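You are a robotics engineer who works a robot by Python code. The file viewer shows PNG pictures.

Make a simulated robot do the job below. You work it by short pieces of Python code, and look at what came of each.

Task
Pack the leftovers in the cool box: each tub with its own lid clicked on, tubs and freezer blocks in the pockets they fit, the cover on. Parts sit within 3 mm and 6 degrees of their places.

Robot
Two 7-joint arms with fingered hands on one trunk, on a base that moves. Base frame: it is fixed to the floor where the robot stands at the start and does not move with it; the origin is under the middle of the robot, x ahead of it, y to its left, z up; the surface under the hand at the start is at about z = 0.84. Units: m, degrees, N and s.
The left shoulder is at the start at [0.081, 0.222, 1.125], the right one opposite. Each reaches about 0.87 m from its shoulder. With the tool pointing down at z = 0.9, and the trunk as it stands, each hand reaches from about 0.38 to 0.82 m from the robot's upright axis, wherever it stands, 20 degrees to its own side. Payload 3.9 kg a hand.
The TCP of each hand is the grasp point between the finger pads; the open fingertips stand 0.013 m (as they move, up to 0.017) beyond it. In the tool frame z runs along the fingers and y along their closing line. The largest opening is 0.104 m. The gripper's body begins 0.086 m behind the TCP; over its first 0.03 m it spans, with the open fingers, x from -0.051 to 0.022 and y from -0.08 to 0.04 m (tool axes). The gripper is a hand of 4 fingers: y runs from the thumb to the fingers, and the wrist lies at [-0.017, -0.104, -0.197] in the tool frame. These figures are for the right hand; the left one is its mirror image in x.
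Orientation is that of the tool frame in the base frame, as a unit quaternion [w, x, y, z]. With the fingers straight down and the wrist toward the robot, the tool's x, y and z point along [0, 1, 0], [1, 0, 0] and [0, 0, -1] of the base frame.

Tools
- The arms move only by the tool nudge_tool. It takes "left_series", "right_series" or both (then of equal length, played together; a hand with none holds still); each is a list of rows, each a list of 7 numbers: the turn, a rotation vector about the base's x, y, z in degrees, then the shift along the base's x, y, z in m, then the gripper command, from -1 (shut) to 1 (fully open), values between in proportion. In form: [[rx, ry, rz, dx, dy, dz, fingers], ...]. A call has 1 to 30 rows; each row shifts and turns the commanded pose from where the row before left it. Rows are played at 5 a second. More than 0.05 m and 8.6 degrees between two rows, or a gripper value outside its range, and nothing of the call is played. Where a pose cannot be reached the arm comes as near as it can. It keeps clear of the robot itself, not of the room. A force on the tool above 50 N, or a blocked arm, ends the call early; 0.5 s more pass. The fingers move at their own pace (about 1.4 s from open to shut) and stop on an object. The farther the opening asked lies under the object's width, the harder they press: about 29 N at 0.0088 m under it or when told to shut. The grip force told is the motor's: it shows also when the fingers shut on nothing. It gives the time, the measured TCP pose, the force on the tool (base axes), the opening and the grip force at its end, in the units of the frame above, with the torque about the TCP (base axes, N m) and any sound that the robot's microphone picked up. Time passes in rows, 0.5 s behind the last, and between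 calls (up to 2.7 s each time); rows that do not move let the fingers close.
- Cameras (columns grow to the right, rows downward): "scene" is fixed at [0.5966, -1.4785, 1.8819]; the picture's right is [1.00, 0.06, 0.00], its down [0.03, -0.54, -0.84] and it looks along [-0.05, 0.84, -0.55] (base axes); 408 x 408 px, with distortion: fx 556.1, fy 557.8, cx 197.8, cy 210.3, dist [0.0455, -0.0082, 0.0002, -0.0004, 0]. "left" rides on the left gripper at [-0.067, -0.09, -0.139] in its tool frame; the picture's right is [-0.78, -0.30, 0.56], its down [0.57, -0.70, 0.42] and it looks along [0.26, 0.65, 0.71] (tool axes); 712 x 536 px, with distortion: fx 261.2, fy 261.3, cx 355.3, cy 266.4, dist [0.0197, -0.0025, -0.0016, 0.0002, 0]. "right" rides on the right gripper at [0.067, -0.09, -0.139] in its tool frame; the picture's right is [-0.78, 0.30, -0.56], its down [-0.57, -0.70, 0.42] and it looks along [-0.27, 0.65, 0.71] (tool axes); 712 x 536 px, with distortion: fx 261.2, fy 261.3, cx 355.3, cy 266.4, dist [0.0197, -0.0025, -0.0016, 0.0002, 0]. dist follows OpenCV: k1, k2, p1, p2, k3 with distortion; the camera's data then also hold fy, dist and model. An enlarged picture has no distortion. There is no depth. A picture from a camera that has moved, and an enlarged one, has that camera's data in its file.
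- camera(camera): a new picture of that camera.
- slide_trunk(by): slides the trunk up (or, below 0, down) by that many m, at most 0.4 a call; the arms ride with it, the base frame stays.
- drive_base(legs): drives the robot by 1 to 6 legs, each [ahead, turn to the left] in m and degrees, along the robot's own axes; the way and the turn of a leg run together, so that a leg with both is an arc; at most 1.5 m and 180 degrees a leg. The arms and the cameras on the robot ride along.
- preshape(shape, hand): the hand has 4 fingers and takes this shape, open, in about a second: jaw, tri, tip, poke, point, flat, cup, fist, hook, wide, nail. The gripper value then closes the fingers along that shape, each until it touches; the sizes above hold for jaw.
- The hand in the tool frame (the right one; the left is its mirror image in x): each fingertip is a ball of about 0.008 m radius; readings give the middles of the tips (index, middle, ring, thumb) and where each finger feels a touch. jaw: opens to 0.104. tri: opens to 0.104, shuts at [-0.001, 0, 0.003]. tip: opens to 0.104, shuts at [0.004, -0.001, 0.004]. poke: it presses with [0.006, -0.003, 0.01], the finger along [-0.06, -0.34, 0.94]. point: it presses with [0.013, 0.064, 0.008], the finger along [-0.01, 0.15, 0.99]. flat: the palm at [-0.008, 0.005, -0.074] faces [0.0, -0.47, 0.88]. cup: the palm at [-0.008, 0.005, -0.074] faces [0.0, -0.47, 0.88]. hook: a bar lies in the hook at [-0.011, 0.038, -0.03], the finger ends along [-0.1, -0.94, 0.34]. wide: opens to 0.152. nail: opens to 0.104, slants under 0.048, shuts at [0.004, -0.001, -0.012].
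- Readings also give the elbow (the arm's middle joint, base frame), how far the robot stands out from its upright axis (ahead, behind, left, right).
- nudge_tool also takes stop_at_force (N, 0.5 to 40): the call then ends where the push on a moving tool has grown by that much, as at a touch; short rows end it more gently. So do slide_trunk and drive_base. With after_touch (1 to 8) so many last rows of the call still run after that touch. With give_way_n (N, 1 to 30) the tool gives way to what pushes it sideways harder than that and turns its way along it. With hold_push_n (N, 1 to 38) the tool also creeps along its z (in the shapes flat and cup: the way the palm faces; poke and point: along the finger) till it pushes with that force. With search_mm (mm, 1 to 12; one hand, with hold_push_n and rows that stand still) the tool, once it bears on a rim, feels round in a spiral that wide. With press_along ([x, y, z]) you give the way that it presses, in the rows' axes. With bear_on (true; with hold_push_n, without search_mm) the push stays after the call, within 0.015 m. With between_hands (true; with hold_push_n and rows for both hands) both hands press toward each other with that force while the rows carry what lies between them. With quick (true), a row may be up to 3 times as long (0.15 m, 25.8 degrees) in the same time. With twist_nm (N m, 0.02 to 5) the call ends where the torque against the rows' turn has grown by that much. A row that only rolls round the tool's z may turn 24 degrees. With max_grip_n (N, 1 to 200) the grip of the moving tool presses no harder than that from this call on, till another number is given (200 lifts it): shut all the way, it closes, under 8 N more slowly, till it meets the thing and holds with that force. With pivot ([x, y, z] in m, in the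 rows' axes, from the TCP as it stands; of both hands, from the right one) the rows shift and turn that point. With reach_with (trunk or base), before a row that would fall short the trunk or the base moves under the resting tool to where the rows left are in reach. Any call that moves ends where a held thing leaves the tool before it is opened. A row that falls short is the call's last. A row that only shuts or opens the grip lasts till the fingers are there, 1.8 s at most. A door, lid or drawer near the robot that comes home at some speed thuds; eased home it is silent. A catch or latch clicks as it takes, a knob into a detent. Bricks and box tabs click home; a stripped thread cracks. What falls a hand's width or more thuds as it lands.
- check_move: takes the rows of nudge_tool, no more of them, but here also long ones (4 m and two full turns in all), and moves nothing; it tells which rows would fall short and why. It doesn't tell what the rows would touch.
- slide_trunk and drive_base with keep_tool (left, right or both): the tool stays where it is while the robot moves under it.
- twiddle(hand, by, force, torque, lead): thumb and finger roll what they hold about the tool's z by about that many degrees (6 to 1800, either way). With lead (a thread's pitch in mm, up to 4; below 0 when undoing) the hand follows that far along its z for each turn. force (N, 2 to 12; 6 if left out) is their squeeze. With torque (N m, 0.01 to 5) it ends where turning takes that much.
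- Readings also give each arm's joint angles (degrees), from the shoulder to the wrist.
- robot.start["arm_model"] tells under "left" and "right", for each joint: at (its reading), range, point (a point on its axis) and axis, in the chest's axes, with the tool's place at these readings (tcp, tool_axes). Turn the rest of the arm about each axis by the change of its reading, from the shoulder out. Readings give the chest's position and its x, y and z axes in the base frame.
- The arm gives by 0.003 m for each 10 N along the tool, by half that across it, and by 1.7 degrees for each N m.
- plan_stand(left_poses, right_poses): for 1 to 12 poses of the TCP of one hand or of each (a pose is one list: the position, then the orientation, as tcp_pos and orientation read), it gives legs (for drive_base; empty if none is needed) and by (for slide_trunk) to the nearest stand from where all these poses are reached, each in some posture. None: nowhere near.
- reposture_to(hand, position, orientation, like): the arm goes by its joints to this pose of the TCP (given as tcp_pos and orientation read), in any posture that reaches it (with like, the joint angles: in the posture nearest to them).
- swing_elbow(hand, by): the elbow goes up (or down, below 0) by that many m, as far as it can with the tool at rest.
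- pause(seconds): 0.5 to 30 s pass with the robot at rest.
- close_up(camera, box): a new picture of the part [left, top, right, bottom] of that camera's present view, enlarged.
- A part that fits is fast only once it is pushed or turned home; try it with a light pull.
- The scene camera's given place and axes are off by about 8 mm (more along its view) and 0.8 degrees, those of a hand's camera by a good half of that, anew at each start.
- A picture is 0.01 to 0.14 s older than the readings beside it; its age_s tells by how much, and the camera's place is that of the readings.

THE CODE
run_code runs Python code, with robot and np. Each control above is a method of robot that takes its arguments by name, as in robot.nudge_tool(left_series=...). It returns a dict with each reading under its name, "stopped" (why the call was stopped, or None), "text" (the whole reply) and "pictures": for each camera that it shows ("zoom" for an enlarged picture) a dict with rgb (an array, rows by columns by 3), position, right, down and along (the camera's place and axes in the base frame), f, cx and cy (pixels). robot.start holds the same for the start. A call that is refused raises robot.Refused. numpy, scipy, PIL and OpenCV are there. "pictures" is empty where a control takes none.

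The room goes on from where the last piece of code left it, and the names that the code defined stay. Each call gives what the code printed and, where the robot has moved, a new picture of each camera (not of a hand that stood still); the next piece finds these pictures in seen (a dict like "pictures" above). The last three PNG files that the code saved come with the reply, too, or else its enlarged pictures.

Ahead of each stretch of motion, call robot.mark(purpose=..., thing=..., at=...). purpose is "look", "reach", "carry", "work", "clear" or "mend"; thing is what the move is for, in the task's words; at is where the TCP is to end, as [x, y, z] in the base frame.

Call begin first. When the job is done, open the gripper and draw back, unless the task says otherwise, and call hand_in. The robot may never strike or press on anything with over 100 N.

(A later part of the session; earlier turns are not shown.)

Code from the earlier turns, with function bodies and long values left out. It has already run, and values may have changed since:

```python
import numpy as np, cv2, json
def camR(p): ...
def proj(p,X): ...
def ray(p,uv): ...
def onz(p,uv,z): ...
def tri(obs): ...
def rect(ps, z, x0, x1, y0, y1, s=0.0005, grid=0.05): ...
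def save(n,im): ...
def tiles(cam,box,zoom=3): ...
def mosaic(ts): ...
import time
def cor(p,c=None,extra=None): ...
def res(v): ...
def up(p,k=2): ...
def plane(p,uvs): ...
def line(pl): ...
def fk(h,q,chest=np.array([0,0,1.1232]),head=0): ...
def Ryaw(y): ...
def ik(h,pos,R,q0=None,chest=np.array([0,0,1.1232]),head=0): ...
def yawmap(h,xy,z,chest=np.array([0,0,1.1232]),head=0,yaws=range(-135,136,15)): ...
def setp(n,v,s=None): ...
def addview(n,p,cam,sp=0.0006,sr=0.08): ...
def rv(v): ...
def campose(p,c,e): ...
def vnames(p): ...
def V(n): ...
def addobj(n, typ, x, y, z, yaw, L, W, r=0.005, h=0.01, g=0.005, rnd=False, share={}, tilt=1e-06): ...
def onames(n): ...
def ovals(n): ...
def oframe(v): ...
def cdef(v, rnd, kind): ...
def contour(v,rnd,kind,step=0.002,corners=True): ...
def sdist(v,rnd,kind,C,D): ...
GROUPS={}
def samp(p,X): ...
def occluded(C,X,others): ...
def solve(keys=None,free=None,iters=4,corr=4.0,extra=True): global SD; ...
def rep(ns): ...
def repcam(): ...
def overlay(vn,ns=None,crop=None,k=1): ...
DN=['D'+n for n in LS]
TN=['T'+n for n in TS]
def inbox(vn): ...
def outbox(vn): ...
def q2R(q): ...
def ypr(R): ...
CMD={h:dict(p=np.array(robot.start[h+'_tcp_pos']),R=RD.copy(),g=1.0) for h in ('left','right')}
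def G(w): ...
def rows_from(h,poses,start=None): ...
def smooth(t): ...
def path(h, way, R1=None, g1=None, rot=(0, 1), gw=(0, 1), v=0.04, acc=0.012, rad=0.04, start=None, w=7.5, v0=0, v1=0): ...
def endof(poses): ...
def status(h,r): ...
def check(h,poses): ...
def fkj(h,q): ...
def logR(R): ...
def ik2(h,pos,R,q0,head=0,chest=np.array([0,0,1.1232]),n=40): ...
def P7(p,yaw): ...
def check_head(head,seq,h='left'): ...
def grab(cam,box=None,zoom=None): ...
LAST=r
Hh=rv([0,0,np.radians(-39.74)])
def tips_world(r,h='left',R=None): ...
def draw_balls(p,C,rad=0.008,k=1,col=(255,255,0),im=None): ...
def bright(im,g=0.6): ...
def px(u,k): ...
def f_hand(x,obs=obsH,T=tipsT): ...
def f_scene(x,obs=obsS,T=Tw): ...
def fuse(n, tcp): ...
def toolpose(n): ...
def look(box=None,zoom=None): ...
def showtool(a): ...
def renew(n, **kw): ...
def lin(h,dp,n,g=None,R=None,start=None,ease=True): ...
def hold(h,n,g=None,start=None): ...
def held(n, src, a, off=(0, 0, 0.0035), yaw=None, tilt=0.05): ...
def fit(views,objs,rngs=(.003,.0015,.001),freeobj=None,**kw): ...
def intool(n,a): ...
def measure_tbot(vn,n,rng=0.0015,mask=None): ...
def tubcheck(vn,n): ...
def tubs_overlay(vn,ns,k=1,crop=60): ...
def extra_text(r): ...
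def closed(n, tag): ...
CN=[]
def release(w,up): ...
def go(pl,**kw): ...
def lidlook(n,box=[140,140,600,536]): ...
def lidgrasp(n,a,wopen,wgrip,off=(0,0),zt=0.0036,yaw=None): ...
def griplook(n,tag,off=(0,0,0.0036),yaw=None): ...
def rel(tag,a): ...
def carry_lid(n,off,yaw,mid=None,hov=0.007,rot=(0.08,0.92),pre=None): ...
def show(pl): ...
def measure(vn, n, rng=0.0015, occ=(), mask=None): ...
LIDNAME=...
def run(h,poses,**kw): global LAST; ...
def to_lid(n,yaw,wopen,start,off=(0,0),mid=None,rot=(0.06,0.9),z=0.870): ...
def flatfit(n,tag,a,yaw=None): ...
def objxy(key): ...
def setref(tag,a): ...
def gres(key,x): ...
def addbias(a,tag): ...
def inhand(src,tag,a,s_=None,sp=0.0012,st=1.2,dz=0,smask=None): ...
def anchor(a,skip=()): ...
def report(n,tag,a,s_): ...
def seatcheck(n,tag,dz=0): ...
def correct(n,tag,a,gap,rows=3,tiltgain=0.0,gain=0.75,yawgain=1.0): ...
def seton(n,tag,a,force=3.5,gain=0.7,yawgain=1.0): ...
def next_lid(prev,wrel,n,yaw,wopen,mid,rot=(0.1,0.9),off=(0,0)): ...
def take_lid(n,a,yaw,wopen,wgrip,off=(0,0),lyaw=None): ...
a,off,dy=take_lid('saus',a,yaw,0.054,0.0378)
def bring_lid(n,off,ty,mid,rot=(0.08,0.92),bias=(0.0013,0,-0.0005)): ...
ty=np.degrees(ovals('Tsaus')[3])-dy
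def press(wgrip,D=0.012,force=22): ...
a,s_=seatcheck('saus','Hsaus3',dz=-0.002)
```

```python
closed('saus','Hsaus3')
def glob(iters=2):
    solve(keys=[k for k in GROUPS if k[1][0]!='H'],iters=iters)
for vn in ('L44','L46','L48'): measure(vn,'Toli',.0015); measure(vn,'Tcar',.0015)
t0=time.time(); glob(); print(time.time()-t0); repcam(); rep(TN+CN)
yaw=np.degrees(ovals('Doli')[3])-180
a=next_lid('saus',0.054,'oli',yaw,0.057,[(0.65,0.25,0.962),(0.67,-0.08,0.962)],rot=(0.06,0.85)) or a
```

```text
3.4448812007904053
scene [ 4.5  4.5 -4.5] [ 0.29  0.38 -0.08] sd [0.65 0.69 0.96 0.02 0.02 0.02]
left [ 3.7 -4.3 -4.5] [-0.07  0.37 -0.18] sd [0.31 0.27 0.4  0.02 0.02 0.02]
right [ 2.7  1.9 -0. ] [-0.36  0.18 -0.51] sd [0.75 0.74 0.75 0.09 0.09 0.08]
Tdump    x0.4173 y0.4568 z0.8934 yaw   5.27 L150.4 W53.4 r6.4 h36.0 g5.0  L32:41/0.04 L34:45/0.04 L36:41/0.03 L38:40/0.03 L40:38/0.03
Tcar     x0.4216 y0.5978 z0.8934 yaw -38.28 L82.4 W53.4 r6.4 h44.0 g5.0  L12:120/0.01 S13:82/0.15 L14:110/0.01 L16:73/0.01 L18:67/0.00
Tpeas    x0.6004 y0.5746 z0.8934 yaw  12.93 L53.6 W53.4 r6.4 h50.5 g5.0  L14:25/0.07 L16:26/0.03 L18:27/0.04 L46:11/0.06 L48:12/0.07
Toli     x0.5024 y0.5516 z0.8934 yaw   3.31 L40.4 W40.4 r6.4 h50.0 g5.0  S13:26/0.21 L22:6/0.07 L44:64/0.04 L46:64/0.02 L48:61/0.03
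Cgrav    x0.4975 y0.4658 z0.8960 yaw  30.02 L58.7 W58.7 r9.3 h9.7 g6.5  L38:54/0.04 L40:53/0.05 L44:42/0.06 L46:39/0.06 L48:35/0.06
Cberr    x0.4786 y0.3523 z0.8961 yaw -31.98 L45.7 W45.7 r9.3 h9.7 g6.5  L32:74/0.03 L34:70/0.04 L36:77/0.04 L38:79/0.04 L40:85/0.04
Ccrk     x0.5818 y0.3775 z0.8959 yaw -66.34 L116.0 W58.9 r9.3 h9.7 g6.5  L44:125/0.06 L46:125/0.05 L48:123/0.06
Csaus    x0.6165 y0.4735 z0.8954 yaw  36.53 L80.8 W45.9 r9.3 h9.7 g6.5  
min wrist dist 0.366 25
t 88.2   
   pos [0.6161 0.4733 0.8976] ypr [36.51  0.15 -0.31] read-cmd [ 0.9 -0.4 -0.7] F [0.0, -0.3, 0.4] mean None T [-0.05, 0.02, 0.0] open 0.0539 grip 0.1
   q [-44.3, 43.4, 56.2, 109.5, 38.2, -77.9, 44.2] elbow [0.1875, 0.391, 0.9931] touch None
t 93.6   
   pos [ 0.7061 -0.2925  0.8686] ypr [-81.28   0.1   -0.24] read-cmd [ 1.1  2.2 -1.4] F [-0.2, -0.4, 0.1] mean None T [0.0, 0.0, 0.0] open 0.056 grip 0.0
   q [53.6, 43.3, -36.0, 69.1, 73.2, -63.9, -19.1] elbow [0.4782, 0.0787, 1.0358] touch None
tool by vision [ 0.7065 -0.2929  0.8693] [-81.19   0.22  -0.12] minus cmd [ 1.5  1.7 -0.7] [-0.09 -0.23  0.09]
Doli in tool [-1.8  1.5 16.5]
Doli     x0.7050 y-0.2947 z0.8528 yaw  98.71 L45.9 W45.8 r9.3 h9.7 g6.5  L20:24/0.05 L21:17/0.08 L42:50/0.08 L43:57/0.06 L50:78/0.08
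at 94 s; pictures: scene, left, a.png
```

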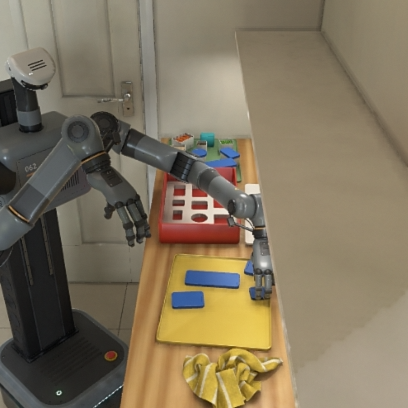

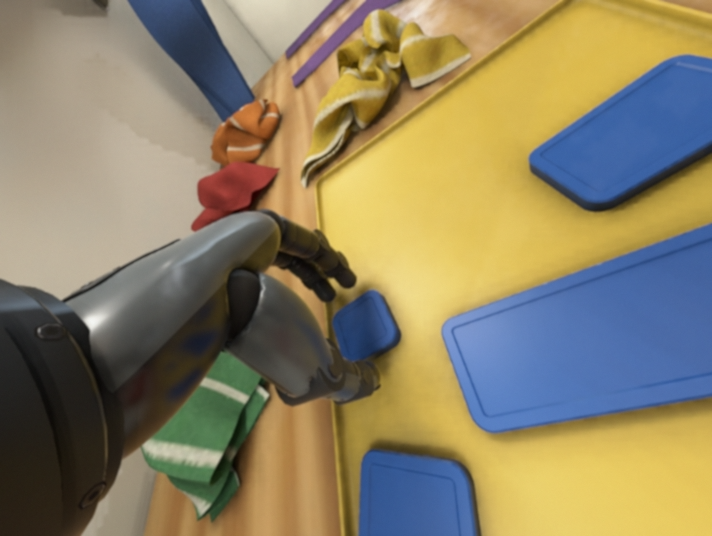

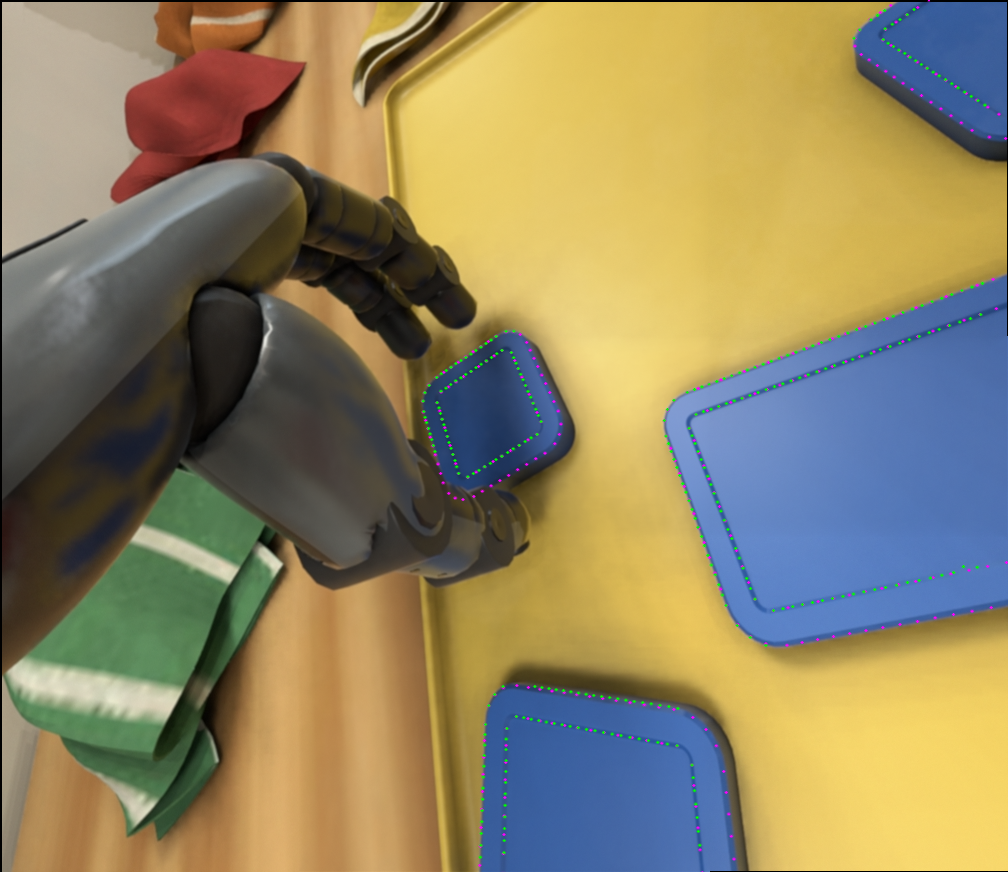

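```python
def gripok(wmin,fmin=5):
    t=LAST.get('left_touch') or [None]*4
    ok=LAST['left_opening']>wmin and LAST['left_finger_force']>fmin and t[0] is not None and t[1] is not None and t[3] is not None and not LAST['stopped']
    print('grip ok' if ok else 'GRIP DOUBTFUL'); return ok
a,off,dy=take_lid('oli',a,yaw,0.054,0.0378)
if gripok(0.037):
    ty=np.degrees(ovals('Toli')[3])-dy
    a,s_=bring_lid('oli',off,ty,[(0.67,-0.05,0.962),(0.62,0.3,0.962)])
```

```text
shift mm [ -1.5  -1.7 -12.8]
t 96.3   
   pos [ 0.706  -0.2955  0.857 ] ypr [-81.28   0.21  -0.25] read-cmd [ 2.4  0.9 -0.2] F [0.3, 0.2, 0.4] mean [0.08, -0.03, 0.64] T [0.06, 0.02, -0.02] open 0.041 grip 11.7
   q [53.2, 42.3, -36.5, 68.1, 72.6, -62.8, -19.7] elbow [0.4757, 0.0758, 1.0328] touch [[-0.0087, 0.0229, 0.0042], [0.0108, 0.0224, 0.0045], None, [0.0001, -0.0246, 0.0034]]
tool by vision [ 0.7058 -0.2959  0.8574] [-8.121e+01  2.900e-01 -7.000e-02] minus cmd [2.2 0.6 0.1] [-0.08 -0.46  0.14]
Holi0f   x0.7053 y-0.2953 z0.8528 yaw -81.38 L45.9 W45.8 r9.3 h9.7 g6.5  L51:71/0.09
Holi0f in tool [-0.45 -0.62  4.56] rot vs tool (base axes) [ 0.01  0.29 -0.17] sd [0.14, 0.13, 0.0, 0.5, 0.0, 0.0]
grip ok
min wrist dist 0.377 25
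t 101.8   
   pos [0.5044 0.5523 0.9154] ypr [ 3.16 -0.09 -0.4 ] read-cmd [2.7 0.2 0.7] F [0.9, -0.8, 0.5] mean None T [0.01, -0.01, -0.03] open 0.0404 grip 8.2
   q [-46.3, 31.3, 81.2, 104.4, 68.3, -81.8, -14.7] elbow [0.1316, 0.3762, 0.9738] touch [[-0.0084, 0.0229, 0.004], [0.0112, 0.0217, 0.0042], None, [-0.0003, -0.0236, 0.0038]]
tool by vision [0.5046 0.5525 0.9155] [ 3.42 -0.11 -0.24] minus cmd [3.  0.4 0.8] [-0.1  -0.25 -0.05]
   anchors {'Tdump.r': 108, 'Tcar.r': 34, 'Tpeas.r': 32, 'Cgrav.t': 55, 'Cgrav.b': 9, 'Cgrav.g': 71, 'Cberr.b': 5, 'Cberr.g': 13, 'Ccrk.t': 22, 'Ccrk.b': 20, 'Ccrk.g': 48, 'Csaus.t': 52, 'Csaus.b': 33, 'Csaus.g': 48}
hand only: Holi1 in tool [-0.41 -0.54  4.38] rot vs tool (base axes) [-1.56  0.12 -0.17] sd [0.46, 0.37, 0.78, 0.53, 0.62, 0.68]
Holi1    x0.5041 y0.5521 z0.9112 yaw   3.25 L45.9 W45.8 r9.3 h9.7 g6.5 tilt -1.6 -0.2 L52:59/0.07 S53:29/0.06
Holi1 in tool [-0.4  -0.58  4.32] rot vs tool (base axes) [-1.47  0.08 -0.18] sd [0.19, 0.2, 0.33, 0.5, 0.59, 0.53]
tub - lid [ -1.72  -0.45 -17.86] yaw 0.06
at 102 s; pictures: scene, left, a.png, b.png
```

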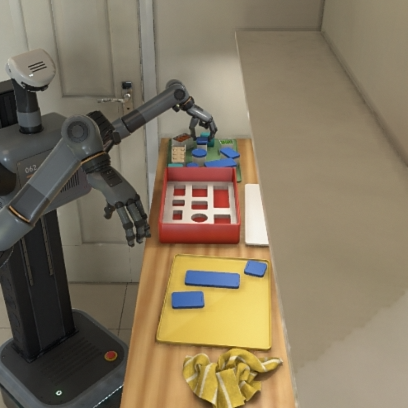

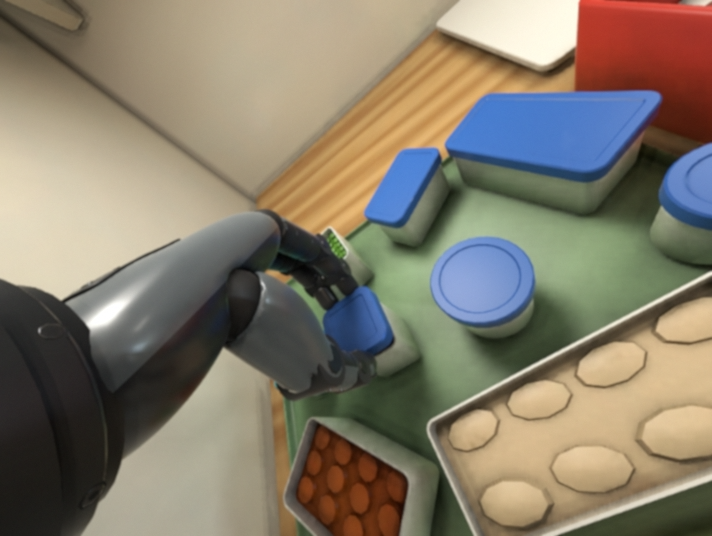

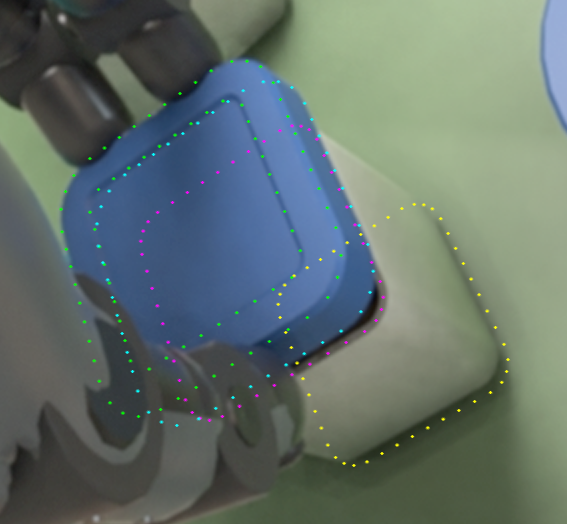

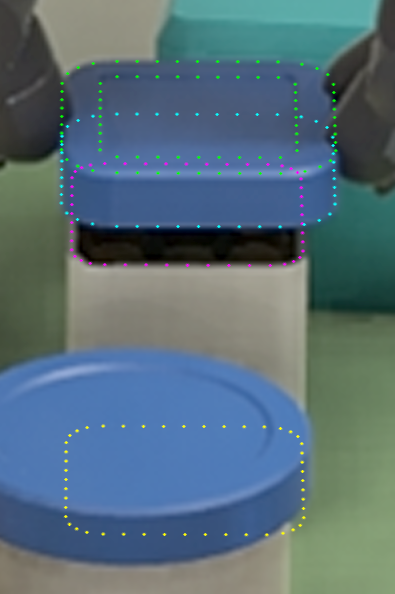

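```python
r=go(correct('oli','Holi1',a,0.002,3,tiltgain=0.6,gain=0.85,yawgain=0))
a,s_=seatcheck('oli','Holi2')
```

```text
correction mm [-1.46 -0.44 -6.05] deg [0.94 0.1  0.  ]
t 102.7   
   pos [0.5035 0.5516 0.9076] ypr [ 3.32  0.8  -0.35] read-cmd [ 3.3 -0.1 -1.1] F [1.1, 0.2, -0.5] mean None T [-0.07, -0.01, 0.0] open 0.0404 grip 8.4
   q [-46.2, 30.1, 80.3, 105.4, 67.0, -80.8, -15.1] elbow [0.1273, 0.3743, 0.9717] touch [[-0.0093, 0.0233, 0.0037], [0.0106, 0.0233, 0.0043], None, [-0.0003, -0.0233, 0.0025]]
tool by vision [0.5025 0.5519 0.9083] [ 3.46  0.96 -0.15] minus cmd [ 2.3  0.2 -0.4] [ 0.03 -0.19 -0.02]
   anchors {'Tdump.r': 108, 'Tcar.r': 31, 'Tpeas.r': 35, 'Cgrav.t': 56, 'Cgrav.b': 11, 'Cgrav.g': 71, 'Cberr.b': 5, 'Cberr.g': 11, 'Ccrk.t': 16, 'Ccrk.b': 26, 'Ccrk.g': 29, 'Csaus.t': 52, 'Csaus.b': 32, 'Csaus.g': 29}
hand only: Holi2 in tool [-0.12 -0.07  5.01] rot vs tool (base axes) [-1.34 -0.02 -0.02] sd [0.45, 0.37, 0.76, 0.52, 0.62, 0.69]
Holi2    x0.5024 y0.5519 z0.9034 yaw   3.58 L45.9 W45.8 r9.3 h9.7 g6.5 tilt -0.2 -0.1 L54:60/0.05 S55:28/0.30
Holi2 in tool [-0.11 -0.12  4.95] rot vs tool (base axes) [-1.16 -0.01  0.12] sd [0.2, 0.21, 0.36, 0.5, 0.59, 0.58]
tub - lid [ 0.01 -0.26 -9.99] yaw -0.28
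at 103 s; pictures: scene, left, a.png, b.png
```

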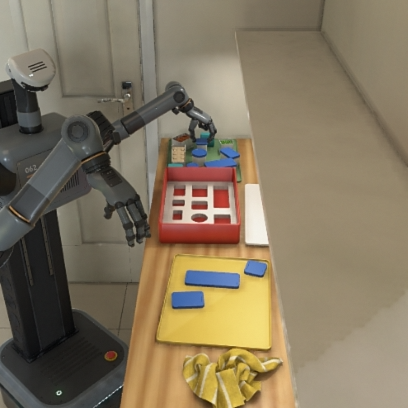

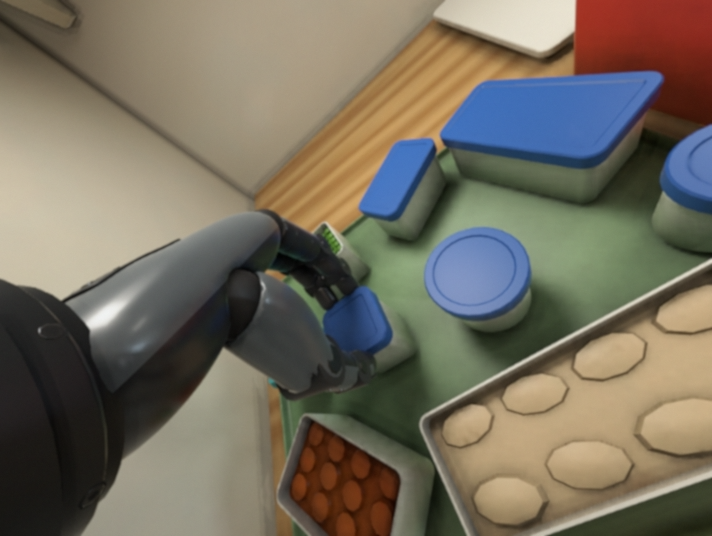

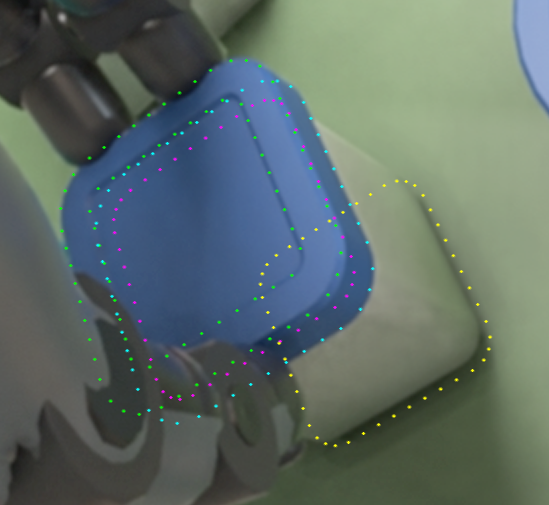

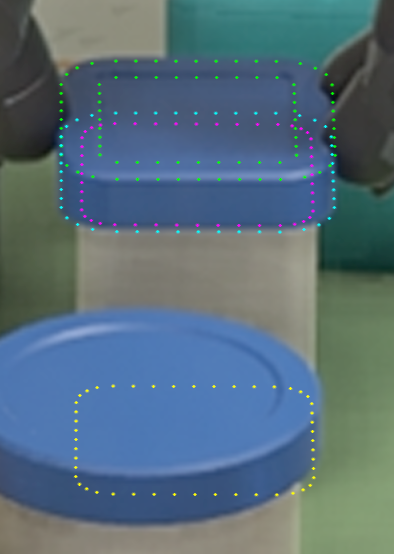

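```python
def set_and_press(n,tag,a,wgrip,D=0.011,force=22,gain=0.7,yawgain=0.0):
    seton(n,tag,a,gain=gain,yawgain=yawgain)
    a,s_=seatcheck(n,tag+'s'); h=ovals(tag+'s')[2]-ovals('T'+n)[2]; tl=np.degrees(np.hypot(*ovals(tag+'s')[4:6]))
    if h<0.0047 and tl<1.6:
        r=press(wgrip,D=D,force=force); a,s_=seatcheck(n,tag+'p',dz=-0.002)
    else: print('NOT SEATED',h,tl)
    return a,s_
a,s_=set_and_press('oli','Holi2',a,0.0315,D=0.0105)
```

```text
correction mm [ 0.   -0.18 -0.8 ] deg [0. 0. 0.]
t 104.7   
   pos [0.5027 0.5522 0.9008] ypr [ 3.32  0.8  -0.35] read-cmd [2.5 0.7 0.2] F [-0.3, 0.4, 0.2] mean None T [0.0, 0.0, -0.02] open 0.0404 grip 8.7
   q [-45.9, 29.7, 79.6, 105.0, 66.6, -80.1, -15.5] elbow [0.1263, 0.3714, 0.9708] touch [[-0.0083, 0.0222, 0.0036], [0.0106, 0.0228, 0.0036], None, [0.0018, -0.0238, 0.0027]]
tool by vision [0.5032 0.5522 0.9013] [ 3.45  0.94 -0.2 ] minus cmd [2.9 0.7 0.7] [ 0.01 -0.25 -0.03]
   anchors {'Tdump.r': 100, 'Tcar.r': 24, 'Tpeas.r': 35, 'Cgrav.t': 56, 'Cgrav.b': 12, 'Cgrav.g': 71, 'Cberr.b': 5, 'Ccrk.t': 12, 'Ccrk.b': 30, 'Ccrk.g': 27, 'Csaus.t': 52, 'Csaus.b': 30, 'Csaus.g': 23, 'Cberr.g': 6}
hand only: Holi2s in tool [ 0.28 -0.12  4.92] rot vs tool (base axes) [-1.36 -0.15 -0.75] sd [0.44, 0.37, 0.75, 0.5, 0.6, 0.67]
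Holi2s   x0.5028 y0.5524 z0.8969 yaw   2.86 L45.9 W45.8 r9.3 h9.7 g6.5 tilt -0.1 0.3 L56:62/0.05 S57:27/0.58
Holi2s in tool [ 0.11 -0.39  4.38] rot vs tool (base axes) [-1.06  0.4  -0.59] sd [0.21, 0.21, 0.35, 0.49, 0.58, 0.52]
tub - lid [-0.38 -0.73 -3.52] yaw 0.45
t 107.1   HEARD snap
   pos [0.502  0.552  0.8967] ypr [ 3.31  1.19 -0.93] read-cmd [1.8 0.5 6.6] F [-0.1, 0.6, 13.2] mean None T [-0.01, -0.03, 0.0] open 0.0377 grip 21.1
   q [-45.6, 29.0, 79.2, 105.2, 66.1, -79.2, -16.0] elbow [0.1257, 0.368, 0.9673] touch [[-0.0089, 0.0229, 0.0048], [0.0109, 0.023, 0.0038], None, [0.0011, -0.0249, 0.0036]]
tool by vision [0.5024 0.5513 0.8974] [ 3.41  1.31 -0.7 ] minus cmd [ 2.1 -0.2  7.3] [ 0.41 -0.72 -0.07]
   anchors {'Tdump.r': 99, 'Tcar.r': 35, 'Tpeas.r': 34, 'Cgrav.t': 55, 'Cgrav.b': 12, 'Cgrav.g': 71, 'Cberr.b': 5, 'Ccrk.t': 11, 'Ccrk.g': 20, 'Csaus.t': 52, 'Csaus.b': 27, 'Csaus.g': 24, 'Cberr.g': 6, 'Ccrk.b': 4}
hand only: Holi2p in tool [0.55 0.5  3.2 ] rot vs tool (base axes) [-2.29 -0.35 -1.09] sd [0.48, 0.43, 0.79, 0.57, 0.78, 0.71]
Holi2p   x0.5025 y0.5518 z0.8947 yaw   2.74 L45.9 W45.8 r9.3 h9.7 g6.5 tilt -0.7 -0.7 L58:47/0.05 S59:21/0.35
Holi2p in tool [0.43 0.16 2.68] rot vs tool (base axes) [-2.05 -0.03 -0.68] sd [0.23, 0.25, 0.43, 0.57, 0.83, 0.68]
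tub - lid [-0.15 -0.2  -1.34] yaw 0.56
at 107 s; pictures: scene, left, a.png, b.png
```

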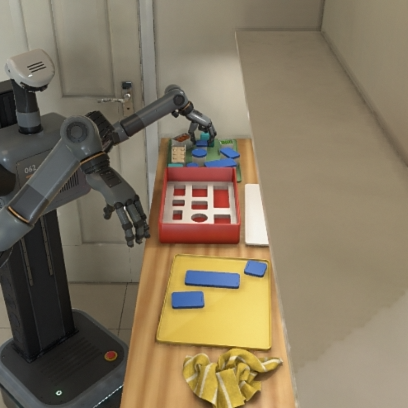

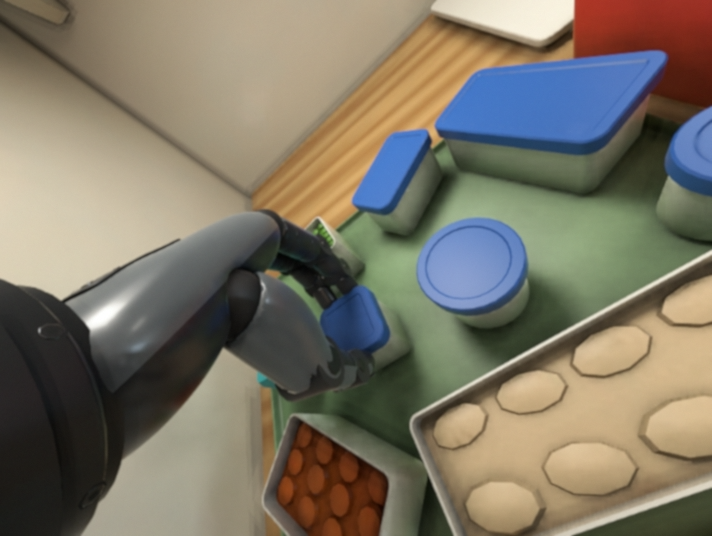

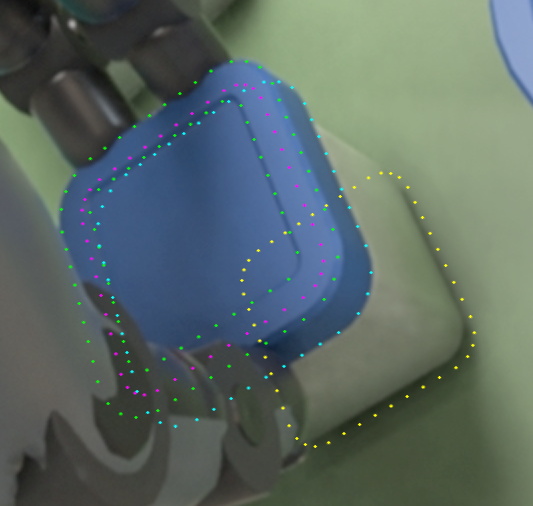

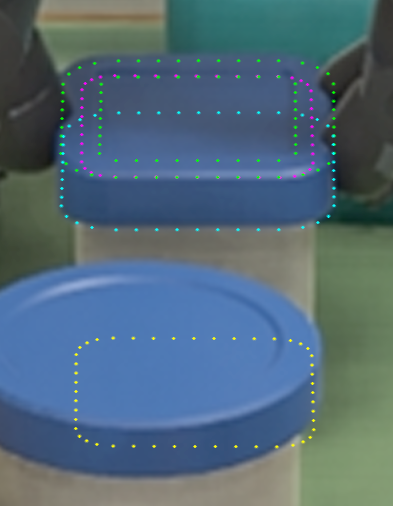

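```python
closed('oli','Holi2p'); setp('Coli.z',0.896,.002)
yaw=np.degrees(ovals('Dpeas')[3])-180; print(yaw)
a=next_lid('oli',0.054,'peas',yaw,0.066,[(0.62,0.3,0.962),(0.67,0.02,0.962)],rot=(0.06,0.88),off=(-0.003,-0.0059)) or a
save('b.png',rect(V(a),0.850,0.64,0.76,-0.25,-0.11,s=0.0002,grid=0.01)); print(tips_world(LAST).round(4))
```

```text
-105.95385657107548
min wrist dist 0.417 24
t 108.6   
   pos [0.5022 0.5522 0.8965] ypr [ 3.4   0.88 -0.43] read-cmd [ 2.   0.7 -1.4] F [0.5, 0.1, -0.4] mean None T [0.01, 0.01, -0.01] open 0.0542 grip 0.0
   q [-45.7, 29.2, 79.3, 105.2, 66.3, -79.8, -15.7] elbow [0.1256, 0.3688, 0.9662] touch None
t 113.9   
   pos [ 0.7037 -0.1933  0.8706] ypr [-106.1    -0.28   -0.5 ] read-cmd [ 1.7 -0.3  0.6] F [-0.4, -0.4, 0.4] mean None T [-0.01, 0.01, 0.0] open 0.0644 grip 0.0
   q [46.2, 48.3, -21.6, 69.9, 86.6, -81.9, -52.4] elbow [0.4774, 0.1254, 1.0293] touch None
tool by vision [ 0.7035 -0.1929  0.8708] [-1.0607e+02 -1.0000e-01 -4.0000e-01] minus cmd [1.5 0.1 0.8] [-0.35  0.21 -0.11]
Dpeas in tool [-4.4 -5.5 18. ]
Dpeas    x0.7007 y-0.1865 z0.8528 yaw  74.05 L58.9 W58.8 r9.3 h9.7 g6.5  L20:53/0.08 L21:54/0.11 L50:74/0.11 L51:47/0.10 L60:99/0.10
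[[ 0.6835 -0.2293  0.8664]
 [ 0.7033 -0.2349  0.8669]
 [ 0.7349 -0.1945  0.9245]
 [ 0.7153 -0.154   0.8676]]
at 114 s; pictures: scene, left, a.png, b.png
```

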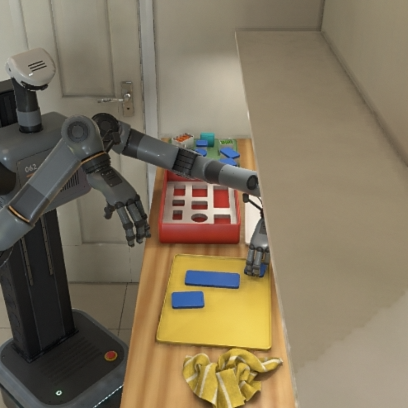

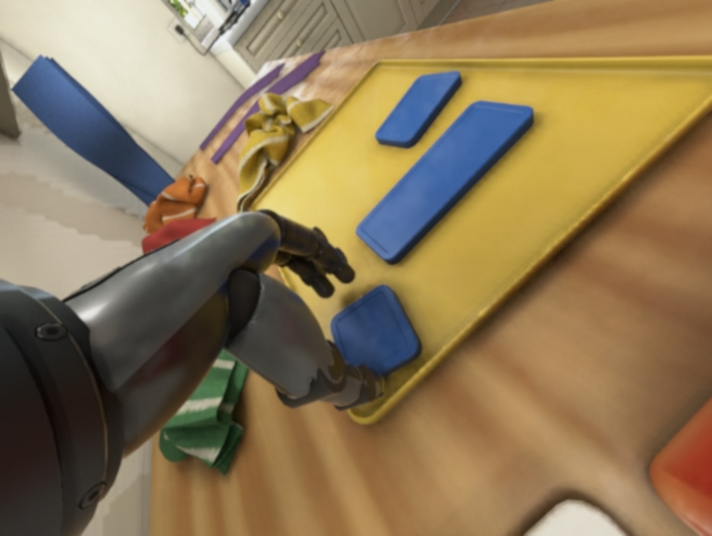

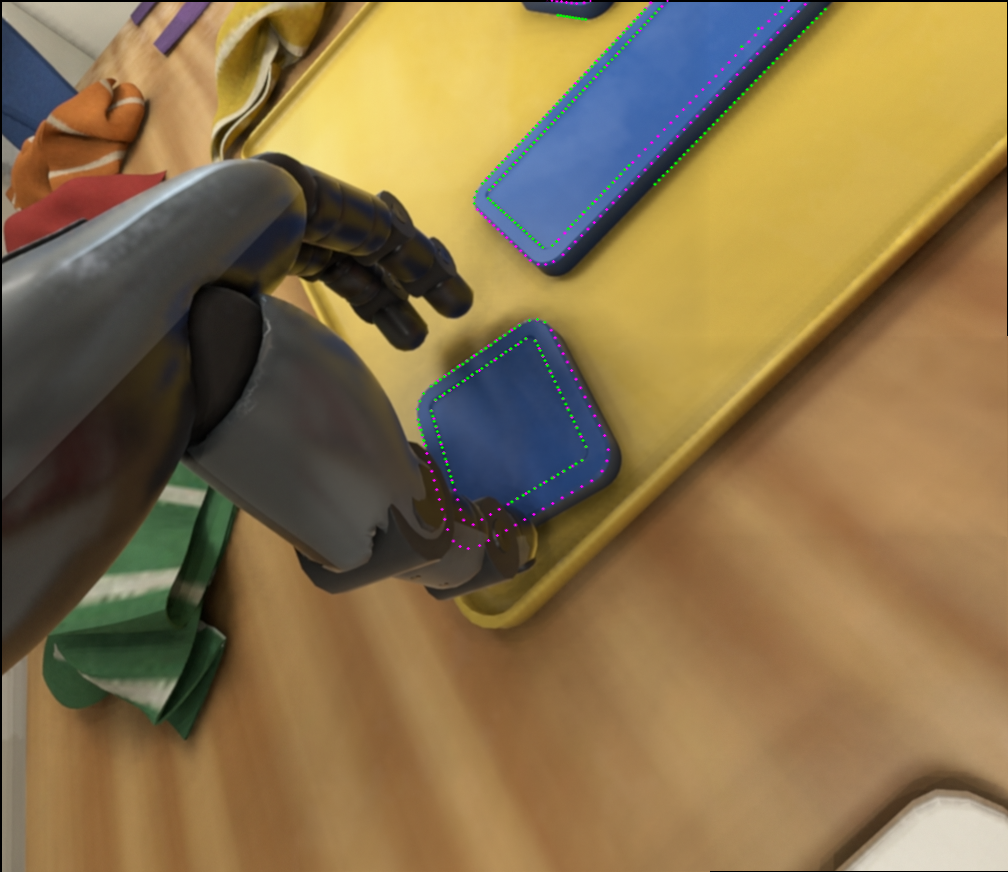

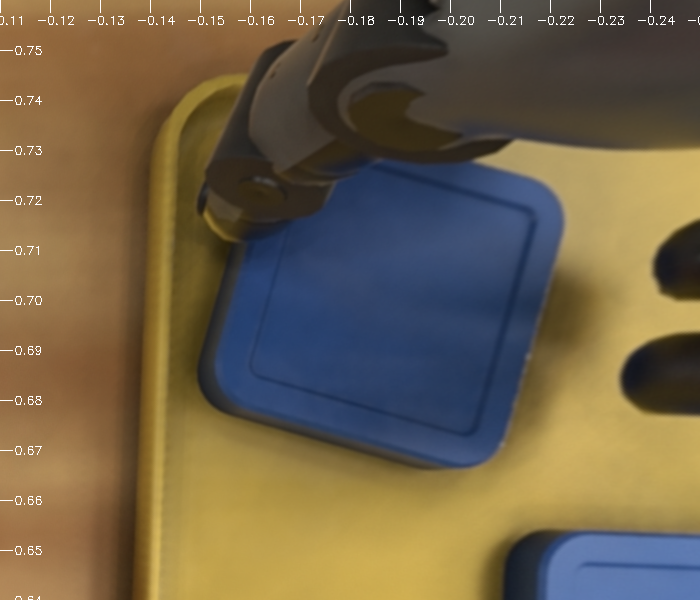

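```python
ty_=CMD['left']['R'][:,1]; p,R=toolpose(a)
robot.mark(purpose='work',thing=LIDNAME['peas'],at=list(p+ty_*0.010+[0,0,0.8615-p[2]]))
pl=lin('left',[0,0,0.8630-p[2]],2,ease=False); pl+=lin('left',ty_*0.003+[0,0,-0.0015],1,start=endof(pl)); pl+=lin('left',ty_*0.007,3,start=endof(pl),ease=False)
r=run('left',pl,stop_at_force=4)
a=look([140,140,600,536]); fit([a],[m for m in DN if m!='Dpeas'],freeobj=[],rngs=(.003,.0012)); p,R=showtool(a)
v=ovals('Dpeas'); renew('Dpeas',x=v[0]+ty_[0]*0.008,y=v[1]+ty_[1]*0.008); fit([a],['Dpeas'],rngs=(.004,.003,.002,.001)); rep(['Dpeas']); intool('Dpeas',a)
save('a.png',tubs_overlay(a,['Dpeas'],2,150))
```

```text
t 115.4   
   pos [ 0.6999 -0.2024  0.8605] ypr [-106.1    -0.28   -0.5 ] read-cmd [ 0.7  0.2 -0.2] F [-0.1, 0.1, -0.1] mean None T [0.03, -0.01, 0.01] open 0.0643 grip 0.0
   q [46.4, 46.9, -22.4, 69.0, 85.7, -80.8, -52.6] elbow [0.476, 0.1198, 1.0206] touch None
tool by vision [ 0.7009 -0.202   0.8604] [-1.0609e+02 -9.0000e-02 -4.8000e-01] minus cmd [ 1.7  0.5 -0.3] [-0.43  0.22 -0.14]
Dpeas    x0.6974 y-0.1966 z0.8528 yaw  72.58 L58.9 W58.8 r9.3 h9.7 g6.5  L61:92/0.10
Dpeas in tool [-4.81 -4.26  7.65] rot vs tool (base axes) [  0.34   0.67 178.67] sd [0.16, 0.17, 0.0, 0.31, 0.0, 0.0]
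at 115 s; pictures: scene, left, a.png
```

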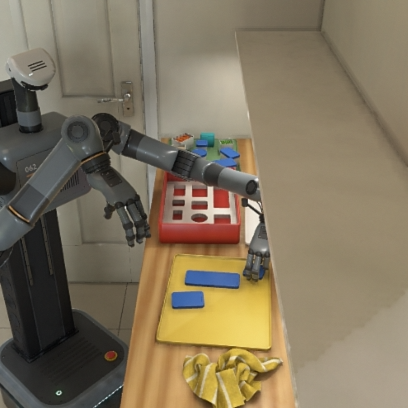

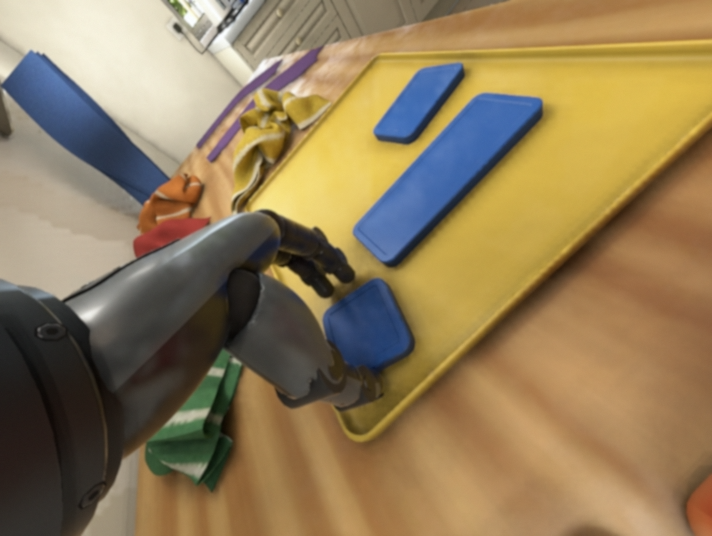

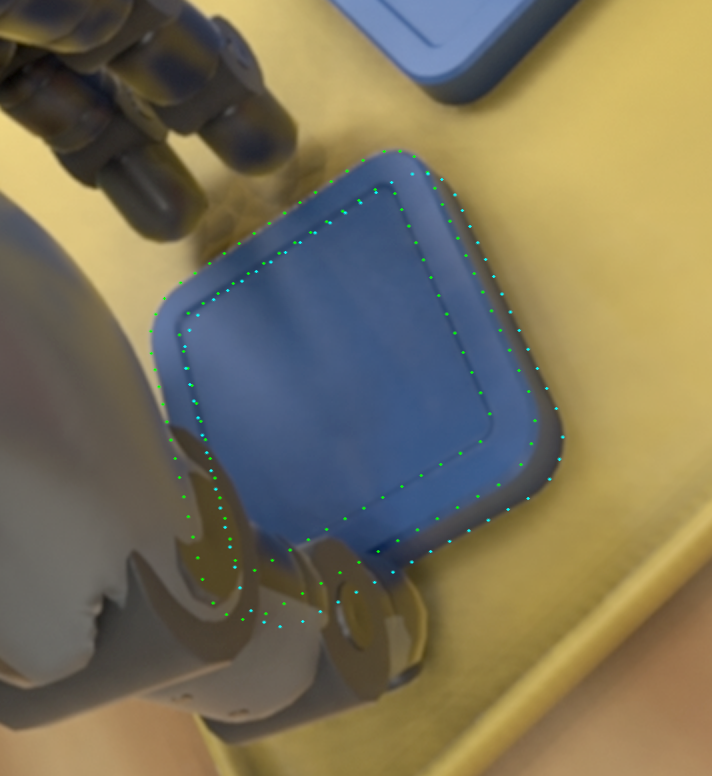

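```python
yaw=np.degrees(ovals('Dpeas')[3])-180
robot.mark(purpose='reach',thing=LIDNAME['peas'],at=[*ovals('Dpeas')[:2],0.856])
a,off,dy=take_lid('peas',a,yaw,0.066,0.0505,off=(-0.001,-0.0005))
if gripok(0.05):
    ty=np.degrees(ovals('Tpeas')[3])-dy
    a,s_=bring_lid('peas',off,ty,[(0.67,0.03,0.962),(0.64,0.33,0.962)],bias=(0.0018,0.0004,-0.0005))
```

```text
shift mm [-2.7  4.6 -3.9]
t 117.9   
   pos [ 0.6982 -0.197   0.8564] ypr [-1.068e+02 -1.000e-01 -1.300e-01] read-cmd [ 1.6  1.  -0.4] F [-1.0, 0.5, 2.8] mean [0.04, -0.18, 1.48] T [0.07, 0.0, -0.01] open 0.0527 grip 8.4
   q [45.4, 47.3, -22.3, 70.0, 85.8, -81.0, -53.2] elbow [0.4749, 0.1252, 1.0203] touch [[-0.0104, 0.0284, 0.004], [0.0112, 0.0309, 0.0051], None, [0.0004, -0.0324, 0.0041]]
tool by vision [ 0.6982 -0.1975  0.8566] [-1.0698e+02  0.0000e+00 -9.0000e-02] minus cmd [ 1.6  0.4 -0.3] [-0.38  0.18 -0.1 ]
Hpeas0f  x0.6976 y-0.1970 z0.8528 yaw-107.68 L58.9 W58.8 r9.3 h9.7 g6.5  L62:85/0.01
Hpeas0f in tool [-0.7  -0.3   3.85] rot vs tool (base axes) [ 0.08 -0.01 -0.7 ] sd [0.14, 0.2, 0.0, 0.31, 0.0, 0.0]
grip ok
min wrist dist 0.413 25
t 123.3   
   pos [0.6009 0.5753 0.9127] ypr [13.65  0.16 -0.02] read-cmd [ 2.2  0.3 -1.3] F [-0.6, -0.6, 0.1] mean None T [-0.02, 0.02, 0.0] open 0.0535 grip 9.8
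   q [-41.5, 46.8, 71.3, 87.7, 59.7, -73.9, -2.2] elbow [0.2071, 0.3942, 1.0043] touch [[-0.0101, 0.0294, 0.0041], [0.011, 0.0291, 0.0046], None, [-0.0002, -0.0305, 0.0033]]
tool by vision [0.601  0.5767 0.9134] [13.74  0.24  0.12] minus cmd [ 2.3  1.8 -0.7] [0.21 0.18 0.11]
   anchors {'Cgrav.t': 9, 'Cgrav.g': 28, 'Ccrk.t': 20, 'Ccrk.b': 9, 'Ccrk.g': 37, 'Csaus.t': 47, 'Csaus.b': 32, 'Csaus.g': 88, 'Coli.b': 14, 'Coli.g': 25}
hand only: Hpeas1 in tool [-0.61 -0.44  3.91] rot vs tool (base axes) [ 0.71  0.66 -0.69] sd [0.38, 0.4, 0.75, 0.33, 0.47, 0.52]
Hpeas1   x0.6009 y0.5763 z0.9090 yaw  13.09 L58.9 W58.8 r9.3 h9.7 g6.5 tilt 1.1 0.6 L63:79/0.02 S64:47/0.10
Hpeas1 in tool [-0.45 -0.15  4.39] rot vs tool (base axes) [ 0.85  0.44 -0.65] sd [0.19, 0.23, 0.38, 0.3, 0.4, 0.36]
tub - lid [ -0.54  -1.66 -15.6 ] yaw -0.16
at 123 s; pictures: scene, left, a.png, b.png
```

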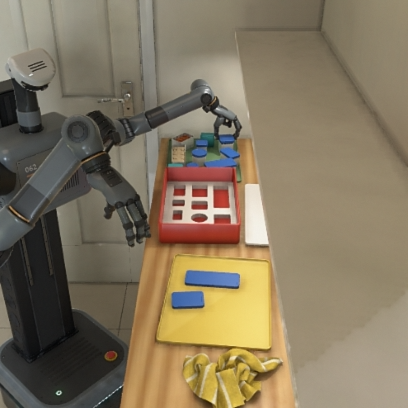

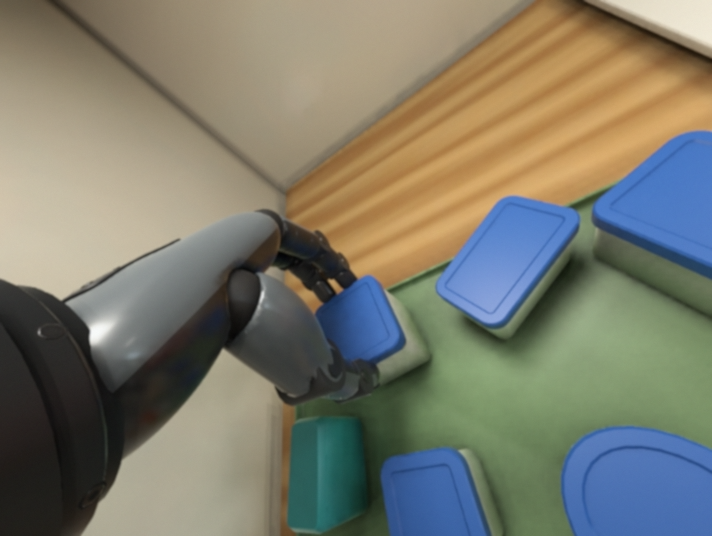

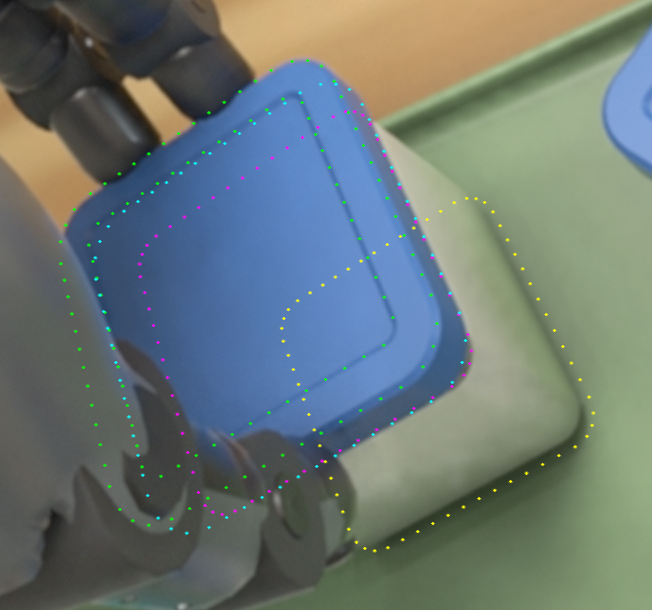

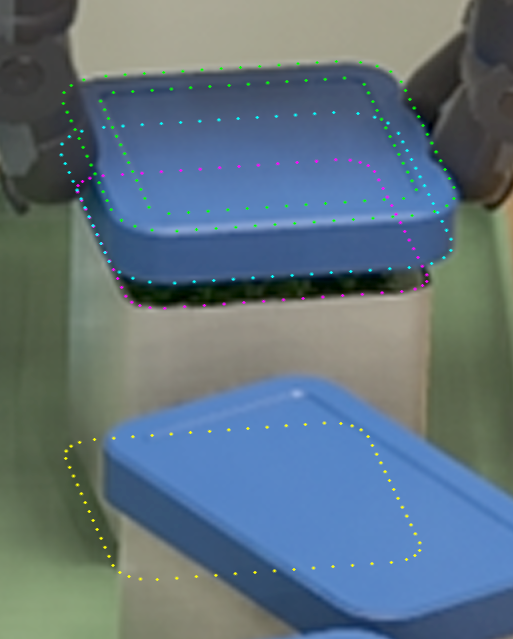

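```python
r=go(correct('peas','Hpeas1',a,0.0022,2,tiltgain=0.5,gain=0.8,yawgain=0))
a,s_=seatcheck('peas','Hpeas2')
```

```text
correction mm [-0.45 -1.3  -3.61] deg [-0.53 -0.31 -0.  ]
t 124.0   
   pos [0.5994 0.5759 0.9102] ypr [13.65 -0.54 -0.43] read-cmd [ 1.1  2.2 -0.2] F [-0.3, -0.3, -0.8] mean None T [0.06, -0.02, -0.01] open 0.0535 grip 9.5
   q [-41.3, 46.1, 71.4, 88.0, 59.8, -73.5, -2.4] elbow [0.2039, 0.3916, 1.0022] touch [[-0.0096, 0.0286, 0.0036], [0.0106, 0.0289, 0.0039], None, [0.0004, -0.0295, 0.0037]]
tool by vision [0.6006 0.5758 0.91  ] [13.77 -0.47 -0.35] minus cmd [ 2.3  2.1 -0.4] [ 0.16 -0.15  0.14]
   anchors {'Cgrav.t': 12, 'Cgrav.g': 28, 'Ccrk.t': 21, 'Ccrk.g': 37, 'Csaus.t': 47, 'Csaus.b': 33, 'Csaus.g': 88, 'Coli.b': 13, 'Coli.g': 25, 'Ccrk.b': 4}
hand only: Hpeas2 in tool [-0.63 -0.47  3.86] rot vs tool (base axes) [ 0.71  0.66 -0.63] sd [0.39, 0.39, 0.75, 0.33, 0.47, 0.52]
Hpeas2   x0.6005 y0.5753 z0.9058 yaw  13.17 L58.9 W58.8 r9.3 h9.7 g6.5 tilt 0.4 0.0 L65:79/0.03 S66:45/0.11
Hpeas2 in tool [-0.5  -0.2   4.27] rot vs tool (base axes) [ 0.81  0.47 -0.6 ] sd [0.21, 0.23, 0.41, 0.3, 0.4, 0.39]
tub - lid [ -0.14  -0.64 -12.39] yaw -0.24
at 124 s; pictures: scene, left, a.png, b.png
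```

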